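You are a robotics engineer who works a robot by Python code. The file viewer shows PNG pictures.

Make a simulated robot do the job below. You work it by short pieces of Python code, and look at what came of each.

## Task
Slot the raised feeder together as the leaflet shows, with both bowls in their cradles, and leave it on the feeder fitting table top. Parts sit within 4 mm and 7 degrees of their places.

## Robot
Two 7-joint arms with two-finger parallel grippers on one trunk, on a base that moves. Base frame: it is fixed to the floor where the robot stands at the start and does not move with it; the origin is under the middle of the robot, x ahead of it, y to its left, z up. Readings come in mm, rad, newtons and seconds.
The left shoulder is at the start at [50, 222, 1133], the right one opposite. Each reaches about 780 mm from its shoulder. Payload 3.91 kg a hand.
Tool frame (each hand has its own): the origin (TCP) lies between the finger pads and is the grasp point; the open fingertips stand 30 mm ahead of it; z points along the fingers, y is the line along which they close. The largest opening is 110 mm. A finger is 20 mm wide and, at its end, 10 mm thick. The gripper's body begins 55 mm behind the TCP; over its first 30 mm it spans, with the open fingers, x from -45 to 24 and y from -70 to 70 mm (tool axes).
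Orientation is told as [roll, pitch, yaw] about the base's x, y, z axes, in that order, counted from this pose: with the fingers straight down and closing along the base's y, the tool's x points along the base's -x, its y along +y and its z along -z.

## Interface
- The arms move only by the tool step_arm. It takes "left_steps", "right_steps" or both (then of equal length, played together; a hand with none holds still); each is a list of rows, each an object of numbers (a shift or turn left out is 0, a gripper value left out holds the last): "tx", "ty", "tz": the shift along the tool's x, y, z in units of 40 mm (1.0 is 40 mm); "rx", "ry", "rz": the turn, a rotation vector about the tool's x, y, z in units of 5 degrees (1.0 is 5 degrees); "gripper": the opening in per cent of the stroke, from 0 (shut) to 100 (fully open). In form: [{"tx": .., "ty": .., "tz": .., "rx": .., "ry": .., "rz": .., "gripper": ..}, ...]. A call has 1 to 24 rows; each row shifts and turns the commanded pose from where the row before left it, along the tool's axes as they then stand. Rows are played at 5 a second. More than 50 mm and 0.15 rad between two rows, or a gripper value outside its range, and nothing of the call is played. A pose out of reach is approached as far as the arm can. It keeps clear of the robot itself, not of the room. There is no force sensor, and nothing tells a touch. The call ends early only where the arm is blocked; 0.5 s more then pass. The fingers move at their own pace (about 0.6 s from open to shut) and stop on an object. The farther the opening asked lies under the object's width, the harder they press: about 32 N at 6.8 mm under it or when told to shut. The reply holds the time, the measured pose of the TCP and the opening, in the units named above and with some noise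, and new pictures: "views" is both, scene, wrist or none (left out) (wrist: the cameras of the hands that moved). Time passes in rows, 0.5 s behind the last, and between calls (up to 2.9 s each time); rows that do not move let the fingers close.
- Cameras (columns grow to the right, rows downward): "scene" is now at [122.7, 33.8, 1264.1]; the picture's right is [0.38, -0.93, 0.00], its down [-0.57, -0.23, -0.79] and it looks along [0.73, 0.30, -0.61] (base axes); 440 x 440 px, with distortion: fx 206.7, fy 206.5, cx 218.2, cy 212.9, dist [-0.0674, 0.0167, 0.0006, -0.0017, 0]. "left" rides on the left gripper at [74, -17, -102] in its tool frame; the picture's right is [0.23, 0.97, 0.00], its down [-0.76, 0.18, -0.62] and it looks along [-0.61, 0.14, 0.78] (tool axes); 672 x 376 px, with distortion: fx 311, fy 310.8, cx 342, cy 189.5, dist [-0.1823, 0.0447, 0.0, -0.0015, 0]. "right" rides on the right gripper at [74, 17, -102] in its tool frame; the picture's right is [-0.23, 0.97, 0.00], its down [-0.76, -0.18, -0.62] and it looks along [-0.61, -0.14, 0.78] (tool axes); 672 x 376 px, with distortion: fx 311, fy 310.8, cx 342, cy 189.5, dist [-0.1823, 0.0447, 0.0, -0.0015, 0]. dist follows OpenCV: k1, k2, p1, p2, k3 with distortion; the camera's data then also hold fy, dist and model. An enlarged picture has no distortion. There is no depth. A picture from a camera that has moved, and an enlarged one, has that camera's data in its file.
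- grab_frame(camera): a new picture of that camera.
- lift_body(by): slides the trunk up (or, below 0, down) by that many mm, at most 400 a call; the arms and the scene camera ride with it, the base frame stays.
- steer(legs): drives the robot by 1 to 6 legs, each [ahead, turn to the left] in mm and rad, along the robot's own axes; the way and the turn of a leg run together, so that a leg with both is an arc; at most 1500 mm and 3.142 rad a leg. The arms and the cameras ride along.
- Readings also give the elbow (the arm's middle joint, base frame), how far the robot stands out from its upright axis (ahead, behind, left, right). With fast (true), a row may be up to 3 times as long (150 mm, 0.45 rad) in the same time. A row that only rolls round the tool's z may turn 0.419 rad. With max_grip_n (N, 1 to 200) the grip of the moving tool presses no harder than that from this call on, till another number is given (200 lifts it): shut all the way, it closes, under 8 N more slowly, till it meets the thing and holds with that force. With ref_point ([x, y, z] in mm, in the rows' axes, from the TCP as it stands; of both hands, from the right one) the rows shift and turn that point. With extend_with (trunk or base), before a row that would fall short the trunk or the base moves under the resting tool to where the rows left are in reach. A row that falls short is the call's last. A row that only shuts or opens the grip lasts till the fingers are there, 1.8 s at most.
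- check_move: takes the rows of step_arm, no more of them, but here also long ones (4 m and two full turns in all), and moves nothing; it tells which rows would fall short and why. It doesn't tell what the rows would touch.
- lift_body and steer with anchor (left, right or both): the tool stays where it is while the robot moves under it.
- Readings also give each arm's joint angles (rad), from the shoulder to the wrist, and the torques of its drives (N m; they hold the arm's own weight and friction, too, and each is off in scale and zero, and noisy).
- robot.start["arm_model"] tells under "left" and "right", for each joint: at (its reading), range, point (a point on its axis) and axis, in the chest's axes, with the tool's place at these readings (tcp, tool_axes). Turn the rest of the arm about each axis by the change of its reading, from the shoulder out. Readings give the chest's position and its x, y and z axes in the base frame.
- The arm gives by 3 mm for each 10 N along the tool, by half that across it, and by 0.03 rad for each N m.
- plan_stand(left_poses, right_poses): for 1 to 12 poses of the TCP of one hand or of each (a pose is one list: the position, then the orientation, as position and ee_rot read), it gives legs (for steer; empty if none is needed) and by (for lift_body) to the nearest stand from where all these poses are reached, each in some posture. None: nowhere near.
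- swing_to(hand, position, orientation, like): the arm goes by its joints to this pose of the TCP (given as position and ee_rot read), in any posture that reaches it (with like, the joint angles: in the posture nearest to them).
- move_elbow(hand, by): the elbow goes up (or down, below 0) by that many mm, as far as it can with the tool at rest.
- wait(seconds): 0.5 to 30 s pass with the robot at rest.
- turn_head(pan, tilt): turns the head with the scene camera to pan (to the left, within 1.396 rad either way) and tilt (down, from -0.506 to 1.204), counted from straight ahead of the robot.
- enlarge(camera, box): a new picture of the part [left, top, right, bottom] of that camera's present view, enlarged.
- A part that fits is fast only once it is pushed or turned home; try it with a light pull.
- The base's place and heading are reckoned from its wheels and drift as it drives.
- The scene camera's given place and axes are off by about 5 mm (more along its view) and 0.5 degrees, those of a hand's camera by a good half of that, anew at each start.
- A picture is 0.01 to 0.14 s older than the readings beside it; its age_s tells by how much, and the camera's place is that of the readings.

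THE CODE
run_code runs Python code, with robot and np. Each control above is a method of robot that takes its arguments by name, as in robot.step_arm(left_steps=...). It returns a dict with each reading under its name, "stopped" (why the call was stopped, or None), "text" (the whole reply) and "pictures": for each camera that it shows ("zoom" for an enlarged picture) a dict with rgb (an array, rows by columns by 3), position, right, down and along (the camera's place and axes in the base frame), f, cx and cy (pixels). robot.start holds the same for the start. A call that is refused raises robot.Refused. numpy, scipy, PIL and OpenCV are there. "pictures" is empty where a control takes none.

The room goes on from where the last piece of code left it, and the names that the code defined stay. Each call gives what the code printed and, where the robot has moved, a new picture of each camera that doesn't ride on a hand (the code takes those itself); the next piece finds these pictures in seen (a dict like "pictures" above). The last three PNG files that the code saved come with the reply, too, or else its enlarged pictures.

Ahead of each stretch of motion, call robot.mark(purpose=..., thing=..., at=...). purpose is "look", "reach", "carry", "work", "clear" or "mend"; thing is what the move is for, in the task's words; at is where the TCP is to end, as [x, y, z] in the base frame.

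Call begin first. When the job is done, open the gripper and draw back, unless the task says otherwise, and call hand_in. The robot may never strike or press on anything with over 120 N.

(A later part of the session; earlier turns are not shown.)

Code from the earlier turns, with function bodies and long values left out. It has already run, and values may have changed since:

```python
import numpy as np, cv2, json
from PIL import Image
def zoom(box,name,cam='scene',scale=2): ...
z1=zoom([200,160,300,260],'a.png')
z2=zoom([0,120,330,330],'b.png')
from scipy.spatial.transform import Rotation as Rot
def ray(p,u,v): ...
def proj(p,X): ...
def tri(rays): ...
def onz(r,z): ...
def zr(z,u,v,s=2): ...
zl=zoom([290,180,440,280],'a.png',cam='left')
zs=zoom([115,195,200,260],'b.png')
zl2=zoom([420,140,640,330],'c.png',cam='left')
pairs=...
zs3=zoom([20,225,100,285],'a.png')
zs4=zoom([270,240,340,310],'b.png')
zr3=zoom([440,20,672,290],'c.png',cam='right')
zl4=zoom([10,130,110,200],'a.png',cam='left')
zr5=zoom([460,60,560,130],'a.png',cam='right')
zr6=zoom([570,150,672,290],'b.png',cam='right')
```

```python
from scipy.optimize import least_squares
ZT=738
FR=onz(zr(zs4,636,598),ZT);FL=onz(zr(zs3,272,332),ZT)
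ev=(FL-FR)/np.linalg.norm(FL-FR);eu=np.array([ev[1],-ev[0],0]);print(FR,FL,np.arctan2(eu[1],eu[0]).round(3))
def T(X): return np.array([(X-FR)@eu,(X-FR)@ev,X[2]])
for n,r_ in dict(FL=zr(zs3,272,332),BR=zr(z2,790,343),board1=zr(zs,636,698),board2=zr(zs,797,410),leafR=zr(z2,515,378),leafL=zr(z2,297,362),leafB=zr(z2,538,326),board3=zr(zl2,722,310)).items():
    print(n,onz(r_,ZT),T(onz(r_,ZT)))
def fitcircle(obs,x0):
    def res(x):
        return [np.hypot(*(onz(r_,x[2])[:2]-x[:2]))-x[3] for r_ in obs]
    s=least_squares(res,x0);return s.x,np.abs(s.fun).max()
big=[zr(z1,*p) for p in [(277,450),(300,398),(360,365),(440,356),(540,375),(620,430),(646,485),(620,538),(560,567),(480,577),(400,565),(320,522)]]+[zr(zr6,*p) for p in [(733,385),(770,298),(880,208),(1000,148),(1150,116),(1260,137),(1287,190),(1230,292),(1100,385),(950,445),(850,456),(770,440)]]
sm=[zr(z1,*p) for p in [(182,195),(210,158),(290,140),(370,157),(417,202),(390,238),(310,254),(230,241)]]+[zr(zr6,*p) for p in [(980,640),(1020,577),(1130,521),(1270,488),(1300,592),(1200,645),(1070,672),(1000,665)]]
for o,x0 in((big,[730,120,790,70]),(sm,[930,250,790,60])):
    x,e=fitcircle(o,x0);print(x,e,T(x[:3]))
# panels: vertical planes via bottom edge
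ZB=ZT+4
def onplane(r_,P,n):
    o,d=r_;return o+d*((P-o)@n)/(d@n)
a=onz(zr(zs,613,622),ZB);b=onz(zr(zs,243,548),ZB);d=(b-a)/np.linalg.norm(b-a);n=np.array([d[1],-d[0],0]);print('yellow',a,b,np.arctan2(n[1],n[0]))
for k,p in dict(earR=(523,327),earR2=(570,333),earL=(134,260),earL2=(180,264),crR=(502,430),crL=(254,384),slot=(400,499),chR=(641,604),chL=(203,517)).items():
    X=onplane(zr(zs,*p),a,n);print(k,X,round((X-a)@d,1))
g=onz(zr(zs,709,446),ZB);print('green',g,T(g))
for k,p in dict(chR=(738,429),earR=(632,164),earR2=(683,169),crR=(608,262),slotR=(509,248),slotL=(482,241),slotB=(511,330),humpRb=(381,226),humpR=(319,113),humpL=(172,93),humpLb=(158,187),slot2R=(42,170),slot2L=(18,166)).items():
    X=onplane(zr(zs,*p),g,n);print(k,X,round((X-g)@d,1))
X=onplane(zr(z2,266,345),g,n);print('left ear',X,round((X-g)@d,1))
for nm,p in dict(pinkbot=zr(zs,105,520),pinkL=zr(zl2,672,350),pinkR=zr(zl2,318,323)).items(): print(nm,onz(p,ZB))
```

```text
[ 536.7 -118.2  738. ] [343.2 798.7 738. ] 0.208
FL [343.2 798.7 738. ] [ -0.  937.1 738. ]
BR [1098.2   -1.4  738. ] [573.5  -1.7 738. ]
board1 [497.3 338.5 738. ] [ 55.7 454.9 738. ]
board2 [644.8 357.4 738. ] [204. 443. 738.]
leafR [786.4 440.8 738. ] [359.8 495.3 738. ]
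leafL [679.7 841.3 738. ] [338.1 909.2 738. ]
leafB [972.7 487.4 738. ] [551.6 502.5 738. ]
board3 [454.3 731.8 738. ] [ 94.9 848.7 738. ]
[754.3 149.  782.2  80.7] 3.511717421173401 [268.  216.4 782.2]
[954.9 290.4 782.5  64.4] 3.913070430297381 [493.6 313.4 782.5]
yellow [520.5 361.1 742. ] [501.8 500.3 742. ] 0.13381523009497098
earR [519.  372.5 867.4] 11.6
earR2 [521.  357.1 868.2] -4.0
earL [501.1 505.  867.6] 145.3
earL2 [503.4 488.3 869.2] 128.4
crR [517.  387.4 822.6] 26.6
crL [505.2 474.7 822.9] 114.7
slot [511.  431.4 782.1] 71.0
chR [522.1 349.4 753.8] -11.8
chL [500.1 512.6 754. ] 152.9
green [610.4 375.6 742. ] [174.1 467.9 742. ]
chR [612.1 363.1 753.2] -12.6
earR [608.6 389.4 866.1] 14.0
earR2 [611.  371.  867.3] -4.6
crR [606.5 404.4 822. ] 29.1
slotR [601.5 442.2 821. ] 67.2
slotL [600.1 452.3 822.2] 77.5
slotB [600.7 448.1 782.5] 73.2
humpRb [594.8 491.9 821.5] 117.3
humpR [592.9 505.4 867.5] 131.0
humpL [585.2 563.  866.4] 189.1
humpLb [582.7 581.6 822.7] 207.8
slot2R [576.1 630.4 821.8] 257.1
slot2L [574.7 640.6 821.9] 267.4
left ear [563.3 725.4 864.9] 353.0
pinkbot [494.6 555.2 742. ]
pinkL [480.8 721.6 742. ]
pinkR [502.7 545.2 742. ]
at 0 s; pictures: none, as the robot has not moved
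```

```python
AM=robot.start['arm_model']
R0m=np.diag([-1.,1,-1])
def Rrpy(rpy): return Rot.from_euler('xyz',rpy).as_matrix()@R0m
def rpy_of(R): return Rot.from_matrix(R@R0m.T).as_euler('xyz')
def fk(h,q,full=False):
    m=AM[h];R=np.eye(3);t=np.zeros(3);P=[];A=[]
    for i in range(7):
        p=np.array(m['point'][i]);a=np.array(m['axis'][i]);a=a/np.linalg.norm(a)
        P.append(R@p+t);A.append(R@a)
        Ri=Rot.from_rotvec(a*(q[i]-m['at'][i])).as_matrix()
        t=t+R@(p-Ri@p);R=R@Ri
    X=R@np.array(m['tcp'])+t;Rt=R@np.array(m['tool_axes']).T
    return (X,Rt,np.array(P),np.array(A)) if full else (X,Rt)
def ik(h,X,R,q0,it=60):
    q=np.array(q0,float);lo,hi=np.array(AM[h]['range']).T
    for _ in range(it):
        x,r,P,A=fk(h,q,True)
        e=np.r_[(X-x)/300,Rot.from_matrix(R@r.T).as_rotvec()]
        if np.linalg.norm(e)<1e-4:break
        J=np.vstack([np.cross(A,x-P).T/300,A.T])
        w=np.clip(np.minimum(q-lo,hi-q)/0.4,0.05,1)
        W=np.diag(w)
        dq=W@J.T@np.linalg.solve(J@W@J.T+1e-3*np.eye(6),e)
        q=np.clip(q+dq*min(1,0.3/np.abs(dq).max()),lo,hi)
    x,r,P,A=fk(h,q,True)
    return q,np.linalg.norm(X-x),P
def Rz(a): return Rot.from_euler('z',a).as_matrix()
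def Rtool(yaw,lean_y=0,lean_x=0):
    # yaw about base z (deg), then turns about tool y and tool x (deg)
    return Rz(np.radians(yaw))@R0m@Rot.from_euler('y',np.radians(lean_y)).as_matrix()@Rot.from_euler('x',np.radians(lean_x)).as_matrix()
print(Rtool(90,-25).round(2)[:,2],Rtool(45,0,22).round(2)[:,2])
def sim(h,poses,ur,vr,zc):
    q=np.array(AM[h]['at']);x,r=fk(h,q)
    for n,(X,R) in poses.items():
        X=np.array(X,float)-[ur,vr,zc];rv=Rot.from_matrix(R@r.T).as_rotvec()
        for s in np.linspace(0,1,12)[1:]:
            q,e,P=ik(h,x+(X-x)*s,Rot.from_rotvec(rv*s).as_matrix()@r,q,25)
        x,r=X,R
        print(f'{h} {n:8s} err {e:5.1f} sw {np.linalg.norm(P[5]-P[1]):.0f} q',np.array2string(q,precision=2),'elbow',(P[3]+[ur,vr,zc]).round(0))
LP={'pink':([111,722,825],Rtool(-94)),'pinkup':([111,722,930],Rtool(-94)),'pinkpl':([137,320,818],Rtool(0)),'yel':([88,521,825],Rtool(-94)),'yelpl':([137,130,818],Rtool(0))}
RP={'green':([186,617,852],Rtool(86,-25)),'greenpl':([115,207,848],Rtool(90,-25)),'big':([325,159,775],Rtool(45,0,22)),'bigpl':([172,263,855],Rtool(45,0,22)),'small':([449,268,775],Rtool(-45,0,18)),'smallpl':([70,85,855],Rtool(-45,0,18))}
for ur,vr,zc in [(-200,350,1132),(-220,350,1060)]:
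    print(ur,vr,zc);sim('left',LP,ur,vr,zc);sim('right',RP,ur,vr,zc)
th=0.208
def W(p): return FR*[1,1,0]+eu*p[0]+ev*p[1]+np.array([0,0,p[2]])
def pose6(X,R): return [float(v) for v in np.r_[W(X),rpy_of(Rz(th)@R)]]
r=robot.plan_stand(left_poses=[pose6(*v) for v in LP.values()],right_poses=[pose6(*v) for v in RP.values()]);print(r['text'])
```

```text
[ 0.   0.4 -0.9] [ 0.3 -0.3 -0.9]
-200 350 1132
left pink     err   0.0 sw 323 q [ 0.02  1.43 -0.37  2.11  1.26 -1.36 -1.04] elbow [-130.  866. 1082.]
left pinkup   err   0.0 sw 301 q [ 0.13  1.68 -0.24  2.2   1.59 -1.43 -1.03] elbow [-134.  869. 1161.]
left pinkpl   err   0.0 sw 402 q [ 0.67  0.06 -1.06  1.77  0.66 -2.    1.25] elbow [ 42. 572. 903.]
left yel      err   0.0 sw 270 q [ 0.54  0.82 -0.95  2.32  0.95 -1.83 -0.44] elbow [-28. 778. 954.]
left yelpl    err  50.1 sw 539 q [ 1.16 -0.4  -1.57  0.95  1.17 -1.52  1.45] elbow [  94.  438. 1026.]
right green    err   2.4 sw 533 q [ 1.41 -0.4  -1.79  1.   -1.57  0.92 -3.  ] elbow [ 113.  261. 1086.]
right greenpl  err  44.0 sw 278 q [ 2.08  0.72 -2.57  2.29 -1.67  0.33 -3.  ] elbow [  60.  -60. 1230.]
right big      err   0.0 sw 469 q [ 1.73  0.26 -2.51  1.43 -1.69  0.85 -2.64] elbow [ 140.   64. 1161.]
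right bigpl    err   0.0 sw 344 q [ 2.05  0.03 -2.42  2.03 -1.65  0.98 -2.05] elbow [ 121.  133. 1257.]
right small    err  80.3 sw 586 q [ 1.31 -0.25 -2.29  0.03 -1.03  1.46 -2.04] elbow [ 122.  216. 1046.]
right smallpl  err 298.2 sw 586 q [ 1.   -0.4  -1.71  0.03 -1.74  1.74 -2.91] elbow [ 73. 262. 986.]
-220 350 1060
left pink     err   0.0 sw 321 q [ 0.16  1.37 -0.21  2.12  1.38 -1.64 -1.06] elbow [-140.  863. 1000.]
left pinkup   err   0.0 sw 324 q [ 0.57  1.37 -0.26  2.11  1.59 -1.94 -1.02] elbow [-119.  863. 1016.]
left pinkpl   err   0.0 sw 401 q [ 0.97  0.09 -1.13  1.78  1.   -2.    1.42] elbow [ 80. 581. 898.]
left yel      err   0.0 sw 267 q [ 0.8   0.81 -0.92  2.33  1.22 -1.94 -0.35] elbow [ -5. 776. 918.]
left yelpl    err  47.2 sw 538 q [ 1.4  -0.4  -1.57  0.96  1.4  -1.55  1.45] elbow [  92.  438. 1016.]
right green    err   2.7 sw 536 q [ 1.49 -0.38 -1.6   0.98 -1.57  1.09 -3.  ] elbow [  98.  258. 1038.]
right greenpl  err   4.4 sw 283 q [ 1.25  1.08 -1.37  2.27 -1.57  1.21 -3.  ] elbow [ -20. -126. 1014.]
right big      err   0.0 sw 465 q [ 1.87  0.3  -2.45  1.45 -1.56  0.95 -2.79] elbow [ 110.   53. 1130.]
right bigpl    err   0.0 sw 347 q [ 2.21  0.12 -2.32  2.01 -1.45  1.06 -2.28] elbow [  77.  106. 1227.]
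right small    err  83.2 sw 586 q [ 1.43 -0.25 -2.28  0.03 -1.02  1.56 -2.07] elbow [ 110.  216. 1007.]
right smallpl  err 302.2 sw 586 q [ 0.89 -0.4  -1.92  0.03 -1.67  1.95 -3.  ] elbow [ 33. 261. 887.]
legs: None
by: None
at 0 s; pictures: scene
```

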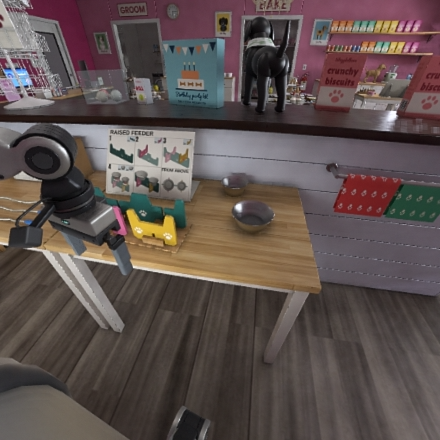

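```python
def ikbest(h,X,R,q0,n=80):
    lo,hi=np.array(AM[h]['range']).T
    def res(q):
        x,r,P,A=fk(h,q,True)
        m=np.minimum(q-lo,hi-q)
        return np.r_[(X-x),300*Rot.from_matrix(R@r.T).as_rotvec(),4*np.clip(0.5-m,0,None),0.01*np.clip(-40-P[3][2],0,None)]
    s=least_squares(res,np.clip(q0,lo+1e-3,hi-1e-3),bounds=(lo,hi),max_nfev=n)
    x,r,P,A=fk(h,s.x,True)
    return s.x,np.linalg.norm(s.fun[:6]),P
def sim(h,poses,ur,vr,zc,hd=0):
    q=np.array(AM[h]['at']);x,r=fk(h,q);lo,hi=np.array(AM[h]['range']).T
    Q=Rz(np.radians(hd))
    for n,(X,R) in poses.items():
        X=Q.T@(np.array(X,float)-[ur,vr,zc]);R=Q.T@R;rv=Rot.from_matrix(R@r.T).as_rotvec()
        for s in np.linspace(0,1,7)[1:]:
            q,e,P=ik(h,x+(X-x)*s,Rot.from_rotvec(rv*s).as_matrix()@r,q,15)
        q,e,P=ikbest(h,X,R,q)
        x,r=X,R
        print(f'{h} {n:8s} err {e:5.1f} sw {np.linalg.norm(P[5]-P[1]):.0f} marg {np.minimum(q-lo,hi-q).min():.2f} q',np.array2string(q,precision=2),'elbow',(Q@P[3]+[ur,vr,zc]).round(0))
LP={'pink':([111,722,825],Rtool(-94)),'pinkup':([111,722,930],Rtool(-94)),'pinkpl':([137,320,818],Rtool(0)),'big':([325,273,775],Rtool(-45,0,22)),'big2':([268,297,775],Rtool(0,0,22)),'bigpl':([172,377,855],Rtool(-45,0,22)),'bigpl2':([58,377,855],Rtool(45,0,22))}
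RP={'green':([186,617,852],Rtool(-94,35)),'greenpl':([115,207,848],Rtool(-90,35)),'yel':([88,521,825],Rtool(-94)),'yelpl':([137,130,818],Rtool(0)),'big':([325,159,775],Rtool(45,0,-22)),'bigpl':([58,263,855],Rtool(-45,0,-22)),'small':([435,290,775],Rtool(-70,0,-18)),'smallpl':([70,85,855],Rtool(-45,0,-18))}
print(Rtool(-90,35)[:,2],Rtool(-45,0,22)[:,2],Rtool(-70,0,-18)[:,2])
for ur,vr,zc in [(-200,400,1132),(-230,400,1080)]:
    print(ur,vr,zc);sim('left',LP,ur,vr,zc);sim('right',RP,ur,vr,zc)
for nm,lp,rp in [('small',[],['small']),('all',['pink','pinkpl'],['green','greenpl','yel','yelpl','small','smallpl','big','bigpl']),('panels',['pink','pinkpl'],['green','greenpl','yel','yelpl'])]:
    kw={}
    if lp: kw['left_poses']=[pose6(*LP[k]) for k in lp]
    kw['right_poses']=[pose6(*RP[k]) for k in rp]
    r=robot.plan_stand(**kw);print(nm,r['text'])
    if r['legs']:
        x=y=a=0
        for d,t in r['legs']:
            for _ in range(100):
                a+=t/200;x+=d/100*np.cos(a);y+=d/100*np.sin(a);a+=t/200
        print(T(np.array([x,y,0])),np.degrees(a-th))
```

```text
[-0.   0.6 -0.8] [-0.3 -0.3 -0.9] [ 0.3  0.1 -1. ]
-200 400 1132
left pink     err   0.0 sw 303 marg 0.31 q [-0.84  2.13  0.17  2.19  1.45 -0.76 -0.68] elbow [ -18.  873. 1224.]
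left pinkup   err   0.0 sw 280 marg 0.23 q [-0.34  2.07  0.08  2.29  1.76 -1.05 -0.87] elbow [ -83.  883. 1260.]
left pinkpl   err 190.5 sw 289 marg 0.00 q [-1.15  2.57  0.95  2.25  1.59 -0.8   1.57] elbow [  91.  771. 1226.]
left big      err 279.9 sw 376 marg 0.00 q [-1.15  2.57  0.84  1.89  2.21 -0.6   0.1 ] elbow [  91.  772. 1225.]
left big2     err 218.7 sw 347 marg 0.00 q [-1.15  2.57  0.79  2.01  1.85 -0.41  1.15] elbow [  91.  772. 1224.]
left bigpl    err 115.1 sw 340 marg 0.00 q [-1.15  2.57  0.89  2.04  2.13 -0.73  0.28] elbow [  91.  771. 1225.]
left bigpl2   err 104.5 sw 219 marg 0.00 q [-1.15  2.57  0.9   2.51  0.98 -0.76  2.9 ] elbow [  91.  771. 1226.]
right green    err   0.0 sw 482 marg 0.29 q [ 1.37 -0.11 -1.76  1.35 -1.73  0.76 -0.01] elbow [ 137.  229. 1069.]
right greenpl  err   0.0 sw 305 marg 0.33 q [ 1.48  1.31 -1.96  2.19 -1.37  0.75 -0.94] elbow [ -57. -105. 1115.]
right yel      err   0.0 sw 434 marg 0.26 q [ 1.35 -0.14 -1.77  1.62 -1.8   1.42  0.3 ] elbow [ 134.  240. 1063.]
right yelpl    err   0.0 sw 316 marg 0.37 q [ 1.59  1.15 -2.07  2.14 -1.83  1.17 -2.1 ] elbow [ -13.  -87. 1125.]
right big      err 113.8 sw 466 marg 0.00 q [ 1.29  0.72 -1.66  1.44 -1.57  1.25 -3.  ] elbow [  78.   -2. 1065.]
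right bigpl    err  26.5 sw 219 marg 0.00 q [ 1.5   0.97 -2.07  2.51 -2.34  1.04 -0.62] elbow [  31.  -58. 1109.]
right small    err   0.0 sw 566 marg 0.49 q [ 1.41  0.13 -2.07  0.67 -1.32  0.81 -1.37] elbow [ 142.  157. 1075.]
right smallpl  err   0.0 sw 243 marg 0.09 q [ 1.53  1.78 -1.98  2.42 -1.88  0.96 -1.68] elbow [-194. -117. 1126.]
-230 400 1080
left pink     err   0.0 sw 314 marg 0.37 q [-0.71  2.1   0.27  2.15  1.66 -0.94 -0.83] elbow [ -64.  877. 1184.]
left pinkup   err   0.0 sw 310 marg 0.35 q [-0.35  2.07  0.28  2.16  1.91 -1.23 -0.95] elbow [-112.  882. 1211.]
left pinkpl   err 173.1 sw 308 marg 0.00 q [-1.15  2.57  1.06  2.18  1.7  -0.9   1.49] elbow [  61.  770. 1176.]
left big      err 269.9 sw 391 marg 0.00 q [-1.15  2.57  0.92  1.82  2.24 -0.69  0.09] elbow [  61.  771. 1174.]
left big2     err 202.1 sw 363 marg 0.00 q [-1.15  2.57  0.88  1.94  1.94 -0.49  1.08] elbow [  61.  771. 1173.]
left bigpl    err 103.0 sw 363 marg 0.00 q [-1.15  2.57  1.01  1.95  2.2  -0.87  0.25] elbow [  61.  770. 1175.]
left bigpl2   err  77.9 sw 234 marg 0.00 q [-1.15  2.57  1.07  2.46  1.19 -0.85  2.78] elbow [  61.  770. 1177.]
right green    err   0.0 sw 493 marg 0.30 q [ 1.42 -0.11 -1.63  1.29 -1.63  0.88 -0.13] elbow [ 110.  229. 1033.]
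right greenpl  err   0.0 sw 315 marg 0.37 q [ 1.57  1.29 -1.86  2.15 -1.24  0.9  -0.92] elbow [ -80. -103. 1074.]
right yel      err   0.0 sw 440 marg 0.28 q [ 1.42 -0.12 -1.65  1.58 -1.72  1.51  0.21] elbow [ 109.  234. 1034.]
right yelpl    err   0.0 sw 329 marg 0.42 q [ 1.65  1.14 -1.93  2.09 -1.68  1.31 -2.19] elbow [ -39.  -85. 1085.]
right big      err 121.2 sw 475 marg 0.00 q [ 1.29  0.69 -1.47  1.4  -1.57  1.43 -3.  ] elbow [  53.    3. 1016.]
right bigpl    err  19.5 sw 219 marg 0.00 q [ 1.8   0.98 -2.07  2.51 -2.01  1.02 -0.72] elbow [  -1.  -59. 1112.]
right small    err   0.1 sw 581 marg 0.39 q [ 1.41  0.04 -1.85  0.43 -1.38  0.99 -1.53] elbow [ 114.  184. 1027.]
right smallpl  err   0.0 sw 252 marg 0.12 q [ 1.77  1.74 -1.95  2.39 -1.69  1.16 -1.7 ] elbow [-208. -119. 1067.]
small legs: [[0.0, 0.785], [424.3, 0.0], [0.0, -0.524]]
by: -200.0
[-145.1  457.9    0. ] 3.0366763141934596
all legs: [[0.0, 0.785], [424.3, 0.0], [0.0, -0.524]]
by: -300.0
[-145.1  457.9    0. ] 3.0366763141934596
panels legs: [[0.0, 0.927], [375.0, 0.0], [0.0, -0.927]]
by: -100.0
[-218.6  473.4    0. ] -11.917522138721123
at 0 s; pictures: scene
```

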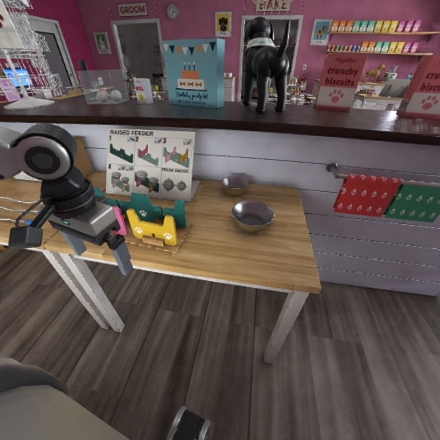

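```python
def endp(legs):
    x,y,a=-0.4,-2.0,0
    for d,t in legs:
        for _ in range(50):
            a+=t/100;x+=d/50*np.cos(a);y+=d/50*np.sin(a);a+=t/100
    return np.array([x,y,a])
goal=W([-200,410,0])
s=least_squares(lambda p:(endp([[60,p[0]],[p[1],0],[60,th-p[0]]])[:2]-goal[:2]),[0.8,250])
legs=[[60,float(s.x[0])],[float(s.x[1]),0],[60,float(th-s.x[0])]];print(goal,legs)
robot.mark(purpose='reach',thing='green long panel of the raised feeder',at=[float(v) for v in W([186,627,852])])
r=robot.steer(legs=legs);print(r['text'])
r=robot.turn_head(pan=0.25,tilt=1.0);print(r['text'])
last=r
L1=robot.grab_frame(camera='left')['pictures']['left']
R1=robot.grab_frame(camera='right')['pictures']['right']
Image.fromarray(L1['rgb']).save('l.png');Image.fromarray(R1['rgb']).save('r.png')
```

```text
[256.4 241.7   0. ] [[60, 0.8850534507174539], [243.213893713739, 0], [60, -0.6770534507174539]]
t: 6.1
left_position: [472.2, 612.4, 978.8]
left_ee_rot: [0.001, 0.0, 0.189]
left_width: 110.1
left_joint angles: [0.218, 1.817, -0.171, 2.398, 1.773, -1.431, 0.766]
left_joint torques: [4.01, 7.52, 4.92, -1.39, -0.03, 0.01, -0.15]
left_elbow: [222.4, 751.6, 1206.4]
right_position: [702.5, 8.8, 1035.9]
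right_ee_rot: [0.004, 0.0, 0.188]
right_width: 110.1
right_joint angles: [1.611, 1.185, -1.297, 1.953, -1.435, 1.85, -2.353]
right_joint torques: [6.73, -0.68, 5.19, -1.01, 0.07, 0.1, -0.09]
right_elbow: [532.3, -211.0, 1144.5]
trunk travel left (down, up): [-375.0, 107.0]
robot x, y, heading: [266.4, 236.3, 0.192]
stands out: [436.0, 293.0, 582.0, 557.0]
chest position: [263.9, 240.2, 1132.9]
chest axes: [[0.9824, 0.1868, -0.0002], [-0.1868, 0.9824, 0.0], [0.0002, 0.0001, 1.0]]
head pan, tilt: [0.387, 0.658]
t: 7.3
left_position: [472.4, 612.4, 978.9]
left_ee_rot: [0.001, 0.0, 0.189]
left_width: 110.1
left_joint angles: [0.218, 1.815, -0.171, 2.398, 1.773, -1.431, 0.766]
left_joint torques: [3.7, 7.05, 4.85, -1.5, -0.01, 0.04, -0.13]
left_elbow: [218.8, 755.4, 1204.6]
right_position: [702.3, 8.6, 1036.0]
right_ee_rot: [0.004, 0.0, 0.186]
right_width: 110.1
right_joint angles: [1.611, 1.185, -1.297, 1.953, -1.435, 1.85, -2.353]
right_joint torques: [6.81, -0.48, 5.1, -1.03, 0.09, 0.09, -0.09]
right_elbow: [532.3, -211.0, 1144.5]
trunk travel left (down, up): [-375.0, 107.0]
robot x, y, heading: [266.5, 236.4, 0.19]
stands out: [436.0, 293.0, 582.0, 557.0]
chest position: [263.8, 240.2, 1132.9]
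chest axes: [[0.9825, 0.1864, 0.0], [-0.1864, 0.9825, 0.0], [0.0, 0.0, 1.0]]
head pan, tilt: [0.248, 1.0]
at 7 s; pictures: scene, l.png, r.png
```

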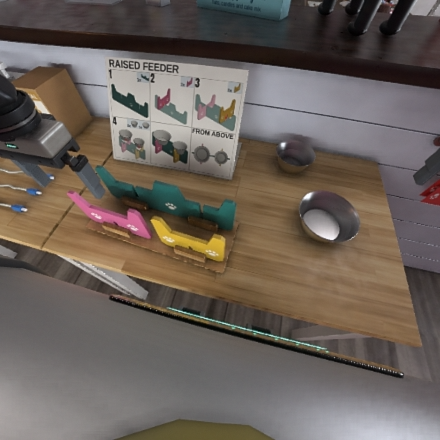

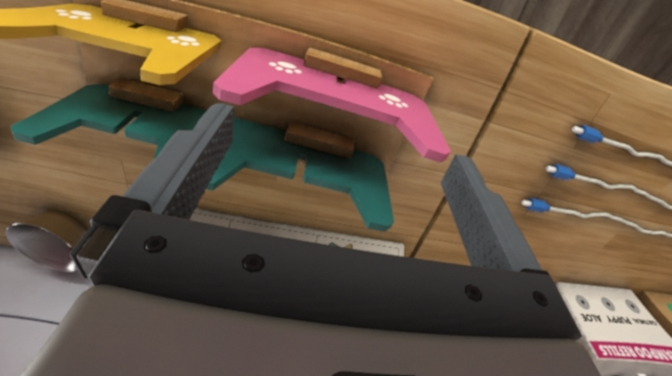

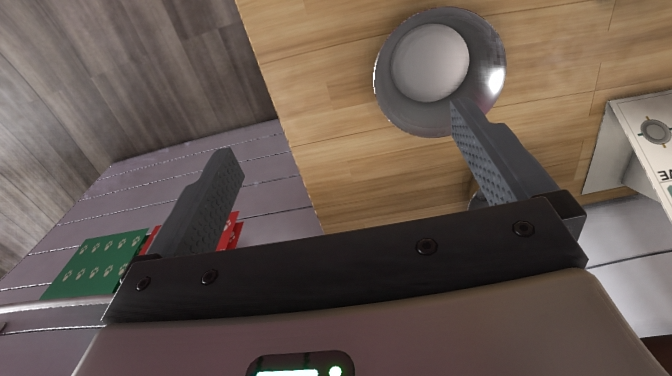

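```python
def zoomS(box,name,cam='scene',scale=2):
    z=zoom(box,name,cam,scale);return z
A1=zoom([60,155,160,255],'a.png')
A2=zoom([142,175,242,275],'b.png')
A3=zoom([200,20,470,172],'c.png',cam='left')
```

```text
at 7 s; pictures: a.png, b.png, c.png
```

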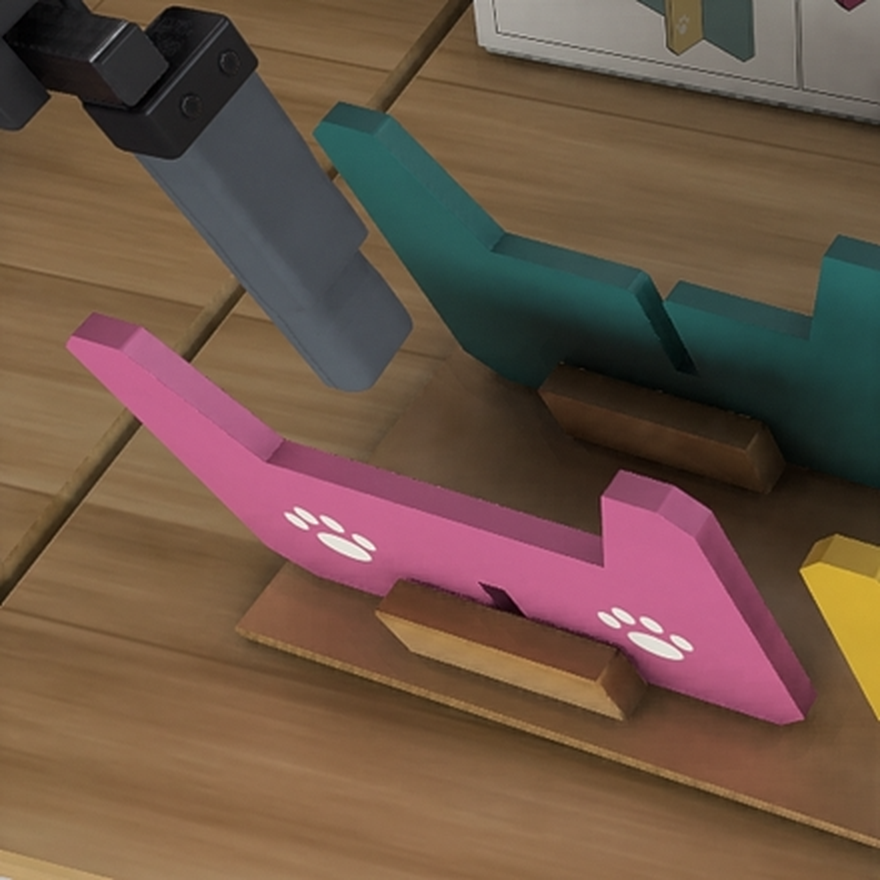

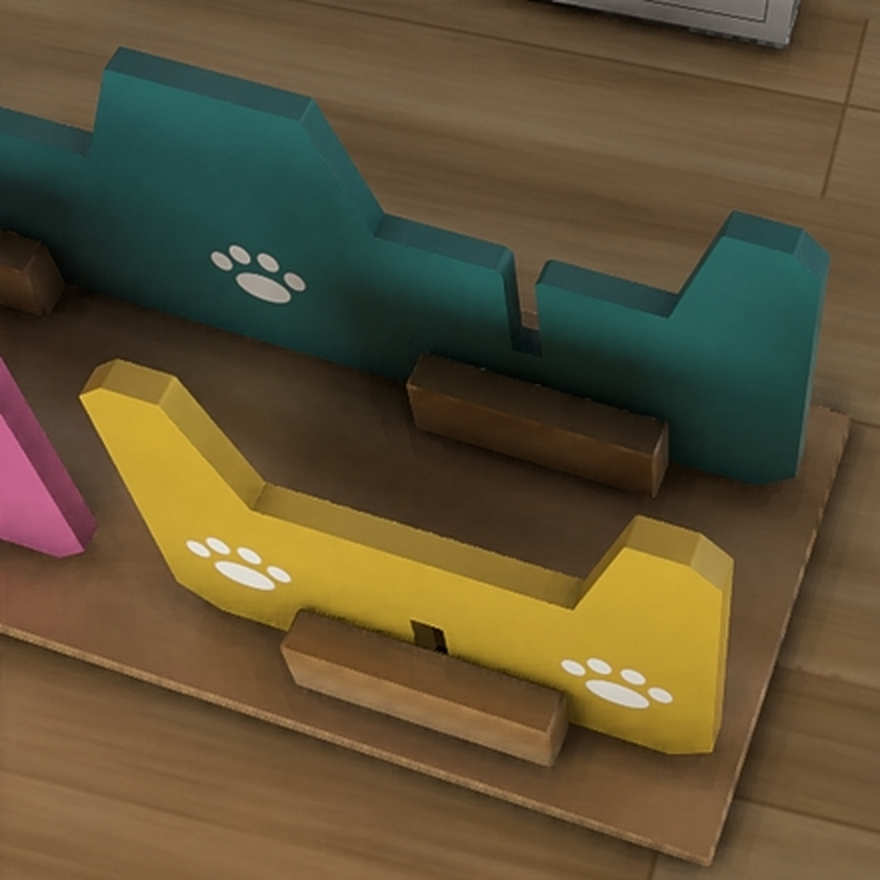

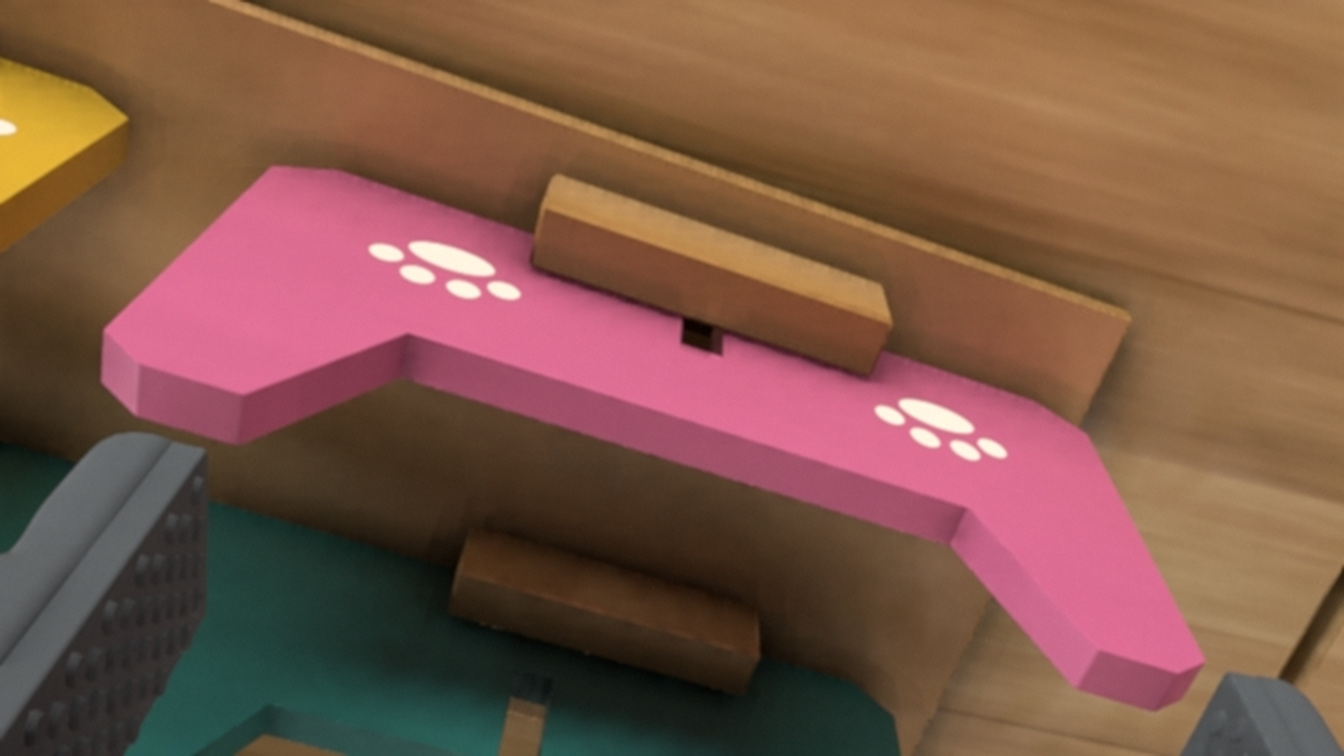

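```python
A4=zoom([0,0,260,170],'a.png',cam='left')
A5=zoom([200,110,420,240],'b.png',cam='left')
A6=zoom([265,130,375,250],'c.png')
```

```text
at 7 s; pictures: a.png, b.png, c.png
```

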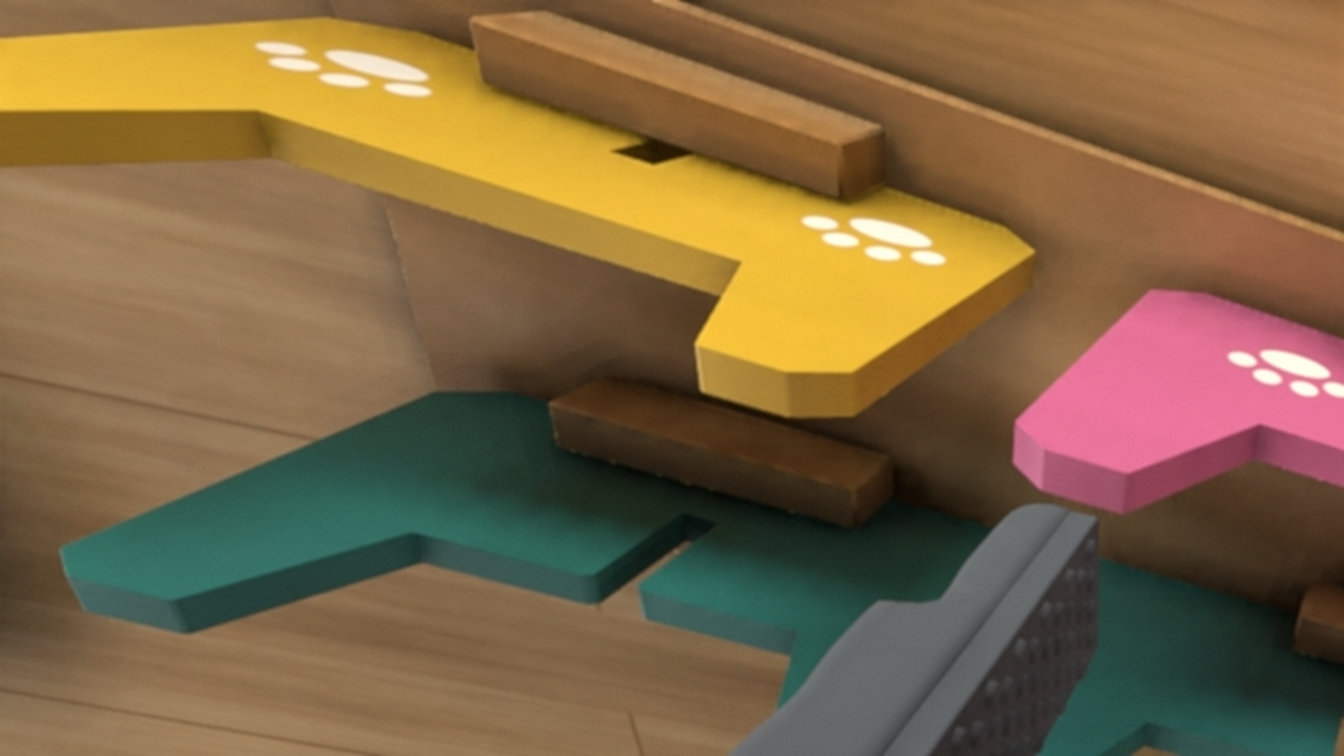

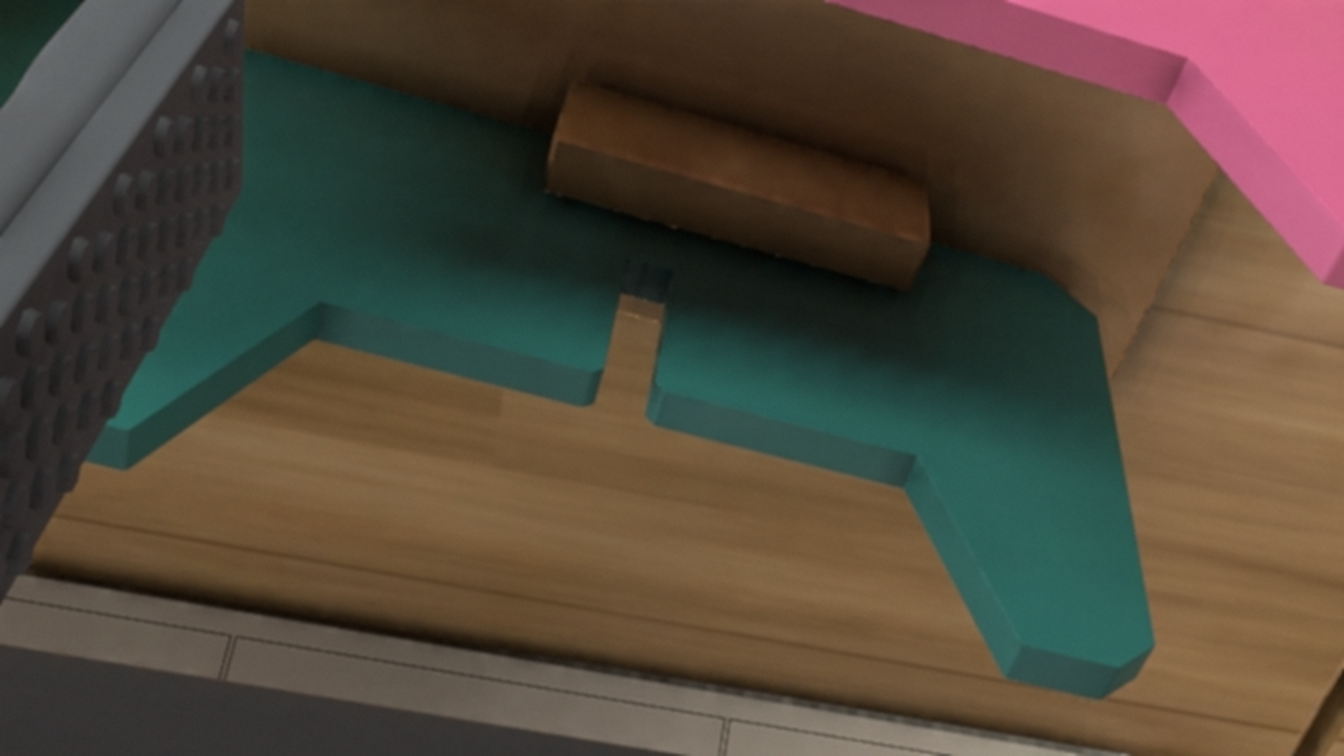

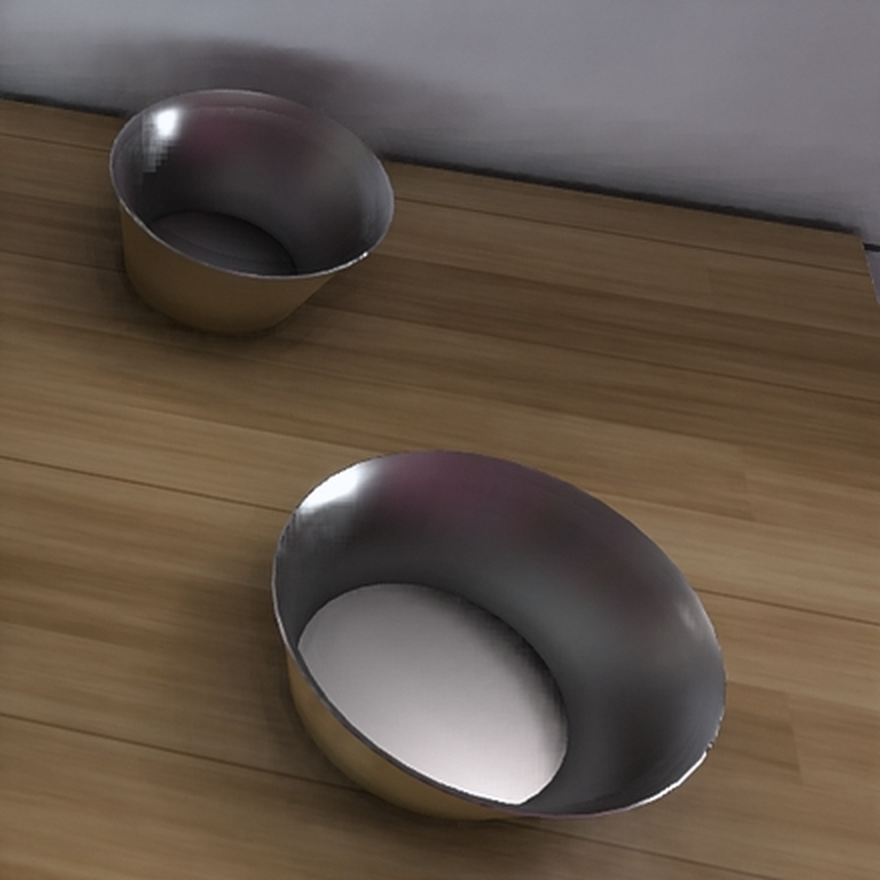

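```python
# observation: (pic, cam, epoch, key, side, u, v)   key=(part,vertex); side -1 front, +1 back
OBS=[]
def add(pic,cam,ep,part,d,s=2):
    for k,vals in d.items():
        for side,uv in zip((-1,1),vals):
            if uv is not None: OBS.append(dict(pic=pic,cam=cam,ep=ep,part=part,v=k,side=side,uv=((uv[0]+.5)/s-.5,(uv[1]+.5)/s-.5)))
add(A1,'scene',1,'pink',{'Lch':[(66,347)],'Lto':[None,(92,313)],'Lti':[(121,350),(141,326)],'Lcr':[(268,461),(284,440)],'Rcr':[(604,566)],'Rti':[(602,497),(621,470)],'Rto':[(657,512),(674,485)],'Rch':[(694,538),(712,511)],'Rbu':[(804,718),(816,692)],'Rbo':[(785,724)],'Lsl':[(480,582)],'Rsl':[(506,589)],'Lpaw':[(344,546)],'Rpaw':[(655,646)]})
add(A3,'left',1,'pink',{'Rti':[(242,396),(236,443)],'Rto':[(139,369),(136,415)],'Rch':[(104,330),(102,380)],'Rcr':[(410,334),(407,379)],'Lcr':[(966,508),(951,542)],'Lti':[(1098,651),(1077,687)],'Lto':[(1178,672),(1156,710)],'Lch':[(1203,661)],'Rbu':[(273,167)],'Rbo':[(340,171)],'Lbo':[(1036,401)],'Lbu':[(1088,434)],'Rsl':[(681,344)],'Lsl':[(723,355)],'Rpaw':[(451,259)],'Lpaw':[(936,416)]})
add(A2,'scene',1,'yel',{'Lch':[(80,397)],'Lto':[(102,389),(118,360)],'Lti':[(158,404),(176,376)],'Lcr':[(252,510),(266,484)],'Rcr':[(573,609),(583,579)],'Rti':[(626,546),(639,516)],'Rto':[(689,565),(700,534)],'Rch':[(723,594),(733,562)],'Rbu':[(712,752)],'Rbo':[(673,753)],'Lbo':[(222,610)],'Lbu':[(177,580)],'Lsl':[(411,620)],'Rsl':[(441,628)],'Lpaw':[(244,577)],'Rpaw':[(617,694)]})
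add(A4,'left',1,'yel',{'Lti':[(698,344),(702,391)],'Lto':[(790,373),(790,418)],'Lch':[(856,373),(855,415)],'Lcr':[(739,261)],'Rcr':[(259,112),(272,159)],'Rsl':[(612,152)],'Lsl':[(654,164)],'Lpaw':[(891,233)],'Rpaw':[(376,67)],'Lbu':[(1035,252)],'Lbo':[(998,224)],'Rbo':[(420,34)],'Rbu':[(326,18)]})
add(A1,'scene',1,'green',{'Lch':[(314,134)],'Lto':[None,(339,102)],'Lti':[(372,136),(389,114)],'Lcr':[(491,251),(505,233)],'PcL':[(631,286),(644,269)],'PcR':[None,(680,281)],'HLb':[(810,339)],'HLt':[(823,259),(835,236)],'PbR':[(696,375)]})
add(A2,'scene',1,'green',{'HLt':[(105,72),(119,47)],'HRt':[(301,123),(313,97)],'HRb':[(374,236),(386,214)],'HLb':[(89,156)],'YcL':[(497,270),(508,247)],'YcR':[(541,283),(550,260)],'YbL':[(513,349)],'YbR':[(541,356)],'Rcr':[(669,317),(677,294)],'Rti':[(724,237),(733,211)],'Rto':[(794,255),(803,229)],'Rch':[(823,283),(829,257)],'Rbu':[(796,476)],'Rbo':[(759,484)],'paw':[(263,288)]})
add(A4,'left',1,'green',{'Rch':[(61,549)],'Rto':[(69,578),(83,610)],'Rti':[(174,601),(187,633)],'Rcr':[(415,534),(423,563)],'YcR':[(585,577),(589,603)],'YcL':[None,(646,619)],'HRb':[(795,632)],'YbR':[(683,514)],'YbL':[(715,523)],'Rbu':[(434,392)],'Rbo':[(510,392)]})
add(A5,'left',1,'green',{'HLt':[(128,430),(127,468)],'HLb':[(321,302),(315,339)],'PcR':[(588,371),(584,406)],'PcL':[(665,392),(657,426)],'Lcr':[(916,455),(906,488)],'Lti':[(1022,646),(1006,678)],'Lto':[(1119,667),(1102,698)],'Lch':[(1153,645)],'Lbu':[(1097,316)],'Lbo':[(1046,273)]})
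add(zs,'scene',0,'yel',{'Rpaw':[(555,541)],'Lpaw':[(255,483)],'Rsl':[(413,501)],'Lsl':[(388,497)],'Rbo':[(613,622)],'Lbo':[(243,548)],'Rbu':[(641,604)],'Lbu':[(203,517)],'Rti':[(523,327),(535,310)],'Rto':[(570,333),(583,317)],'Lti':[(180,264),(195,250)],'Lch':[(121,274)],'Rcr':[(502,430)],'Lcr':[(254,384)]})
add(zs,'scene',0,'green',{'Rbo':[(709,446)],'Rti':[(632,164)],'Rcr':[(608,262)],'HRb':[(381,226)],'HRt':[(319,113),(330,99)],'HLt':[(172,93),(184,79)],'HLb':[(158,187)],'paw':[(300,306)]})
add(zl,'left',0,'yel',{'Rpaw':[(399,407)],'Lpaw':[(961,453)],'Rsl':[(660,451)],'Lsl':[(709,453)],'Rbo':[(333,278)],'Lbo':[(1006,334)],'Rbu':[(269,316)],'Lbu':[(1073,379)]})
add(zl2,'left',0,'pink',{'Rbo':[(318,323)],'Rbu':[(300,343)],'Lch':[(855,575)],'Lto':[(846,594)]})
# free points
def addp(name,lst):
    for pic,cam,ep,uv in lst: OBS.append(dict(pic=pic,cam=cam,ep=ep,part='pt',v=name,side=0,uv=((uv[0]+.5)/2-.5,(uv[1]+.5)/2-.5)))
addp('knotbot',[(zs4,'scene',0,(277,610)),(zr5,'right',0,(812,303)),(zl4,'left',0,(903,306))])
addp('knottop',[(zs4,'scene',0,(298,548)),(zr5,'right',0,(890,357)),(zl4,'left',0,(778,388))])
P0=dict(t=9,hf=80,ht=125,hc=117,hb=11,hs=40,hp=34,hgs=40,hgp=45,cw=7,sw=4.8,gp=5.0,
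 pink_ch=97,pink_to=89,pink_ti=73,pink_cr=55,pink_bo=86,pink_paw=58,yel_ch=82,yel_to=74,yel_ti=58,yel_cr=44,yel_bo=71,yel_paw=52,pink_ht=0,pink_hf=0,
 gP=102,gY=-88,gHL=29,gpaw=10)
def vert(P,part,v):
    if part in('pink','yel'):
        sg=1 if v[0]=='L' else -1;k=v[1:];dh=P['pink_ht'] if part=='pink' else 0;df=P['pink_hf'] if part=='pink' else 0
        s,h={'ch':(P[part+'_ch'],P['hc']+dh),'to':(P[part+'_to'],P['ht']+dh),'ti':(P[part+'_ti'],P['ht']+dh),'cr':(P[part+'_cr'],P['hf']+df),'bu':(P[part+'_ch'],P['hb']),'bo':(P[part+'_bo'],0),'sl':(P['sw'],P['hs']),'paw':(P[part+'_paw'],P['hp'])}[k]
        return sg*s,h
    gP,gY=P['gP'],P['gY'];dh=P['pink_ht'];df=P['pink_hf']
    return {'Lch':(gP+P['pink_ch']+P['gL'],P['hc']+dh),'Lto':(gP+P['pink_to']+P['gL'],P['ht']+dh),'Lti':(gP+P['pink_ti'],P['ht']+dh),'Lcr':(gP+P['pink_cr'],P['hf']+df),'Lbu':(gP+P['pink_ch']+P['gL'],P['hb']),'Lbo':(gP+P['pink_bo']+P['gL'],0),
     'Rch':(gY-P['yel_ch']-P['gR'],P['hc']),'Rto':(gY-P['yel_to']-P['gR'],P['ht']),'Rti':(gY-P['yel_ti'],P['ht']),'Rcr':(gY-P['yel_cr'],P['hf']),'Rbu':(gY-P['yel_ch']-P['gR'],P['hb']),'Rbo':(gY-P['yel_bo']-P['gR'],0),
     'PcL':(gP+P['cw'],P['hf']+df),'PcR':(gP-P['cw'],P['hf']+df),'PbR':(gP-P['gp'],P['hgs']),'PbL':(gP+P['gp'],P['hgs']),'YcL':(gY+P['cw'],P['hf']),'YcR':(gY-P['cw'],P['hf']),'YbL':(gY+P['gp'],P['hgs']),'YbR':(gY-P['gp'],P['hgs']),
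     'HLb':(gP-P['pink_cr'],P['hf']+df),'HRb':(gY+P['yel_cr'],P['hf']),'HLt':(P['gHL'],P['ht']+P['hh']),'HRt':(-P['gHL'],P['ht']+P['hh']),'paw':(P['gpaw'],P['hgp'])}[v]
P0.update(gL=0,gR=0,hh=0)
for c in('scene','left','right'):
    for i in range(6):P0[f'{c}{i}']=0
for i in range(3):P0[f'odo{i}']=0
for n,x in dict(pink=(497,633),yel=(515,431),green=(593,534)).items():
    P0.update({n+'_x':x[0],n+'_y':x[1],n+'_a':7.5,n+'_l':0})
P0['zb']=742
for n,x in dict(knotbot=(518,-48,710),knottop=(520,-48,734)).items():
    for i in range(3):P0[f'{n}{i}']=x[i]
def campose(P,pic,cam):
    Rc=np.array([pic['right'],pic['down'],pic['along']]).T
    U,_,Vt=np.linalg.svd(Rc);Rc=U@Vt
    o=np.array(pic['position'])+Rc@np.array([P[f'{cam}{i}'] for i in range(3)])
    return o,Rc@Rot.from_rotvec(np.radians([P[f'{cam}{i}'] for i in range(3,6)])).as_matrix()
def fix(pic,cam,P=None):
    P=P or PP
    o,Rc=campose(P,pic,cam);q=dict(pic);q.update(position=o,right=Rc[:,0],down=Rc[:,1],along=Rc[:,2]);return q
def partframe(P,n):
    R=Rz(np.radians(P[n+'_a']))@Rot.from_euler('y',np.radians(P[n+'_l'])).as_matrix()
    return np.array([P[n+'_x'],P[n+'_y'],P['zb']]),R
def resid(P,obs):
    out=[];cache={};fr={n:partframe(P,n) for n in('pink','yel','green')}
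    Ro=Rz(np.radians(P['odo2']))
    for ob in obs:
        key=id(ob['pic'])
        if key not in cache: cache[key]=campose(P,ob['pic'],ob['cam'])
        o,Rc=cache[key]
        if ob['part']=='pt': X=np.array([P[f"{ob['v']}{i}"] for i in range(3)])
        else:
            s,h=vert(P,ob['part'],ob['v']);c,R=fr[ob['part']];X=c+R@np.array([ob['side']*P['t']/2,s,h])
        if ob['ep']==0: X=Ro@X+[P['odo0'],P['odo1'],0]
        c=Rc.T@(X-o);p=ob['pic']
        out+= [(p['cx']+p['f']*c[0]/c[2]-ob['uv'][0]),(p['cy']+p['f']*c[1]/c[2]-ob['uv'][1])]
    return np.array(out)
PRI={}
for i,s_ in enumerate([4,4,7,.4,.4,.4]):PRI[f'scene{i}']=s_;PRI[f'left{i}']=s_*.55;PRI[f'right{i}']=s_*.55
PRI.update(odo0=10,odo1=10,odo2=1,pink_l=2,yel_l=2,green_l=2)
keys=list(P0)
def solve(P0,obs,resid=resid,keys=None,PRI=PRI):
    keys=keys or list(P0)
    def f(x):
        P=dict(P0);P.update(zip(keys,x))
        return np.r_[resid(P,obs)/1.0,[P[k]/s for k,s in PRI.items() if k in keys]]
    s=least_squares(f,[P0[k] for k in keys],loss='soft_l1',f_scale=2)
    P=dict(P0);P.update(zip(keys,s.x));sd=np.sqrt(np.diag(np.linalg.pinv(s.jac.T@s.jac)))
    return P,dict(zip(keys,sd))
PP,SD=solve(P0,OBS)
print({k:(round(float(PP[k]),2),round(float(SD[k]),2)) for k in PP})
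e=resid(PP,OBS).reshape(-1,2);print('rms',e.std())
for ob,ee in zip(OBS,e):
    if np.hypot(*ee)>2.5:print(ob['cam'],ob['ep'],ob['part'],ob['v'],ob['side'],ee)
```

```text
{'t': (8.24, 0.11), 'hf': (79.78, 0.56), 'ht': (124.36, 0.78), 'hc': (116.12, 0.75), 'hb': (11.97, 0.35), 'hs': (39.43, 0.42), 'hp': (34.15, 0.4), 'hgs': (40.41, 0.58), 'hgp': (33.66, 0.9), 'cw': (6.73, 0.15), 'sw': (4.55, 0.15), 'gp': (4.1, 0.28), 'pink_ch': (97.64, 0.61), 'pink_to': (89.76, 0.57), 'pink_ti': (74.13, 0.47), 'pink_cr': (55.7, 0.36), 'pink_bo': (86.29, 0.59), 'pink_paw': (55.09, 0.43), 'yel_ch': (81.94, 0.5), 'yel_to': (73.87, 0.46), 'yel_ti': (58.6, 0.37), 'yel_cr': (43.73, 0.29), 'yel_bo': (69.91, 0.45), 'yel_paw': (55.19, 0.37), 'pink_ht': (0.44, 0.27), 'pink_hf': (0.14, 0.29), 'gP': (102.68, 0.66), 'gY': (-87.11, 0.56), 'gHL': (28.72, 0.26), 'gpaw': (0.41, 0.64), 'gL': (2.01, 0.24), 'gR': (3.21, 0.22), 'hh': (-0.12, 0.29), 'scene0': (4.22, 2.1), 'scene1': (4.34, 1.85), 'scene2': (-3.47, 1.31), 'scene3': (0.16, 0.1), 'scene4': (0.43, 0.12), 'scene5': (0.08, 0.1), 'left0': (0.85, 2.05), 'left1': (-2.21, 1.5), 'left2': (-1.15, 1.88), 'left3': (0.01, 0.09), 'left4': (-0.18, 0.08), 'left5': (-0.48, 0.1), 'right0': (0.54, 2.09), 'right1': (1.41, 2.0), 'right2': (-0.21, 3.63), 'right3': (-0.1, 0.21), 'right4': (0.03, 0.21), 'right5': (0.07, 0.21), 'odo0': (-2.91, 1.73), 'odo1': (-0.62, 1.69), 'odo2': (0.79, 0.09), 'pink_x': (499.34, 1.68), 'pink_y': (621.34, 2.36), 'pink_a': (6.44, 0.14), 'pink_l': (0.03, 0.15), 'yel_x': (522.34, 1.82), 'yel_y': (412.87, 1.91), 'yel_a': (6.42, 0.15), 'yel_l': (0.24, 0.15), 'green_x': (601.9, 2.15), 'green_y': (514.35, 2.12), 'green_a': (6.42, 0.13), 'green_l': (0.0, 0.16), 'zb': (744.95, 3.42), 'knotbot0': (520.56, 2.6), 'knotbot1': (-59.34, 2.92), 'knotbot2':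 (712.39, 3.43), 'knottop0': (520.7, 2.58), 'knottop1': (-59.63, 2.91), 'knottop2': (736.2, 3.3)}
rms 0.6573305016782128
left 1 pink Rcr 1 [-2.4 -1.3]
left 1 yel Lbo -1 [3.4 1.1]
scene 0 pt knottop 0 [0.5 2.8]
at 7 s; pictures: none, as the robot has not moved
```

```python
B1=zoom([340,280,440,380],'a.png')
B2=zoom([350,0,530,150],'b.png',cam='right')
B3=zoom([20,220,120,320],'c.png')
```

```text
at 7 s; pictures: a.png, b.png, c.png
```

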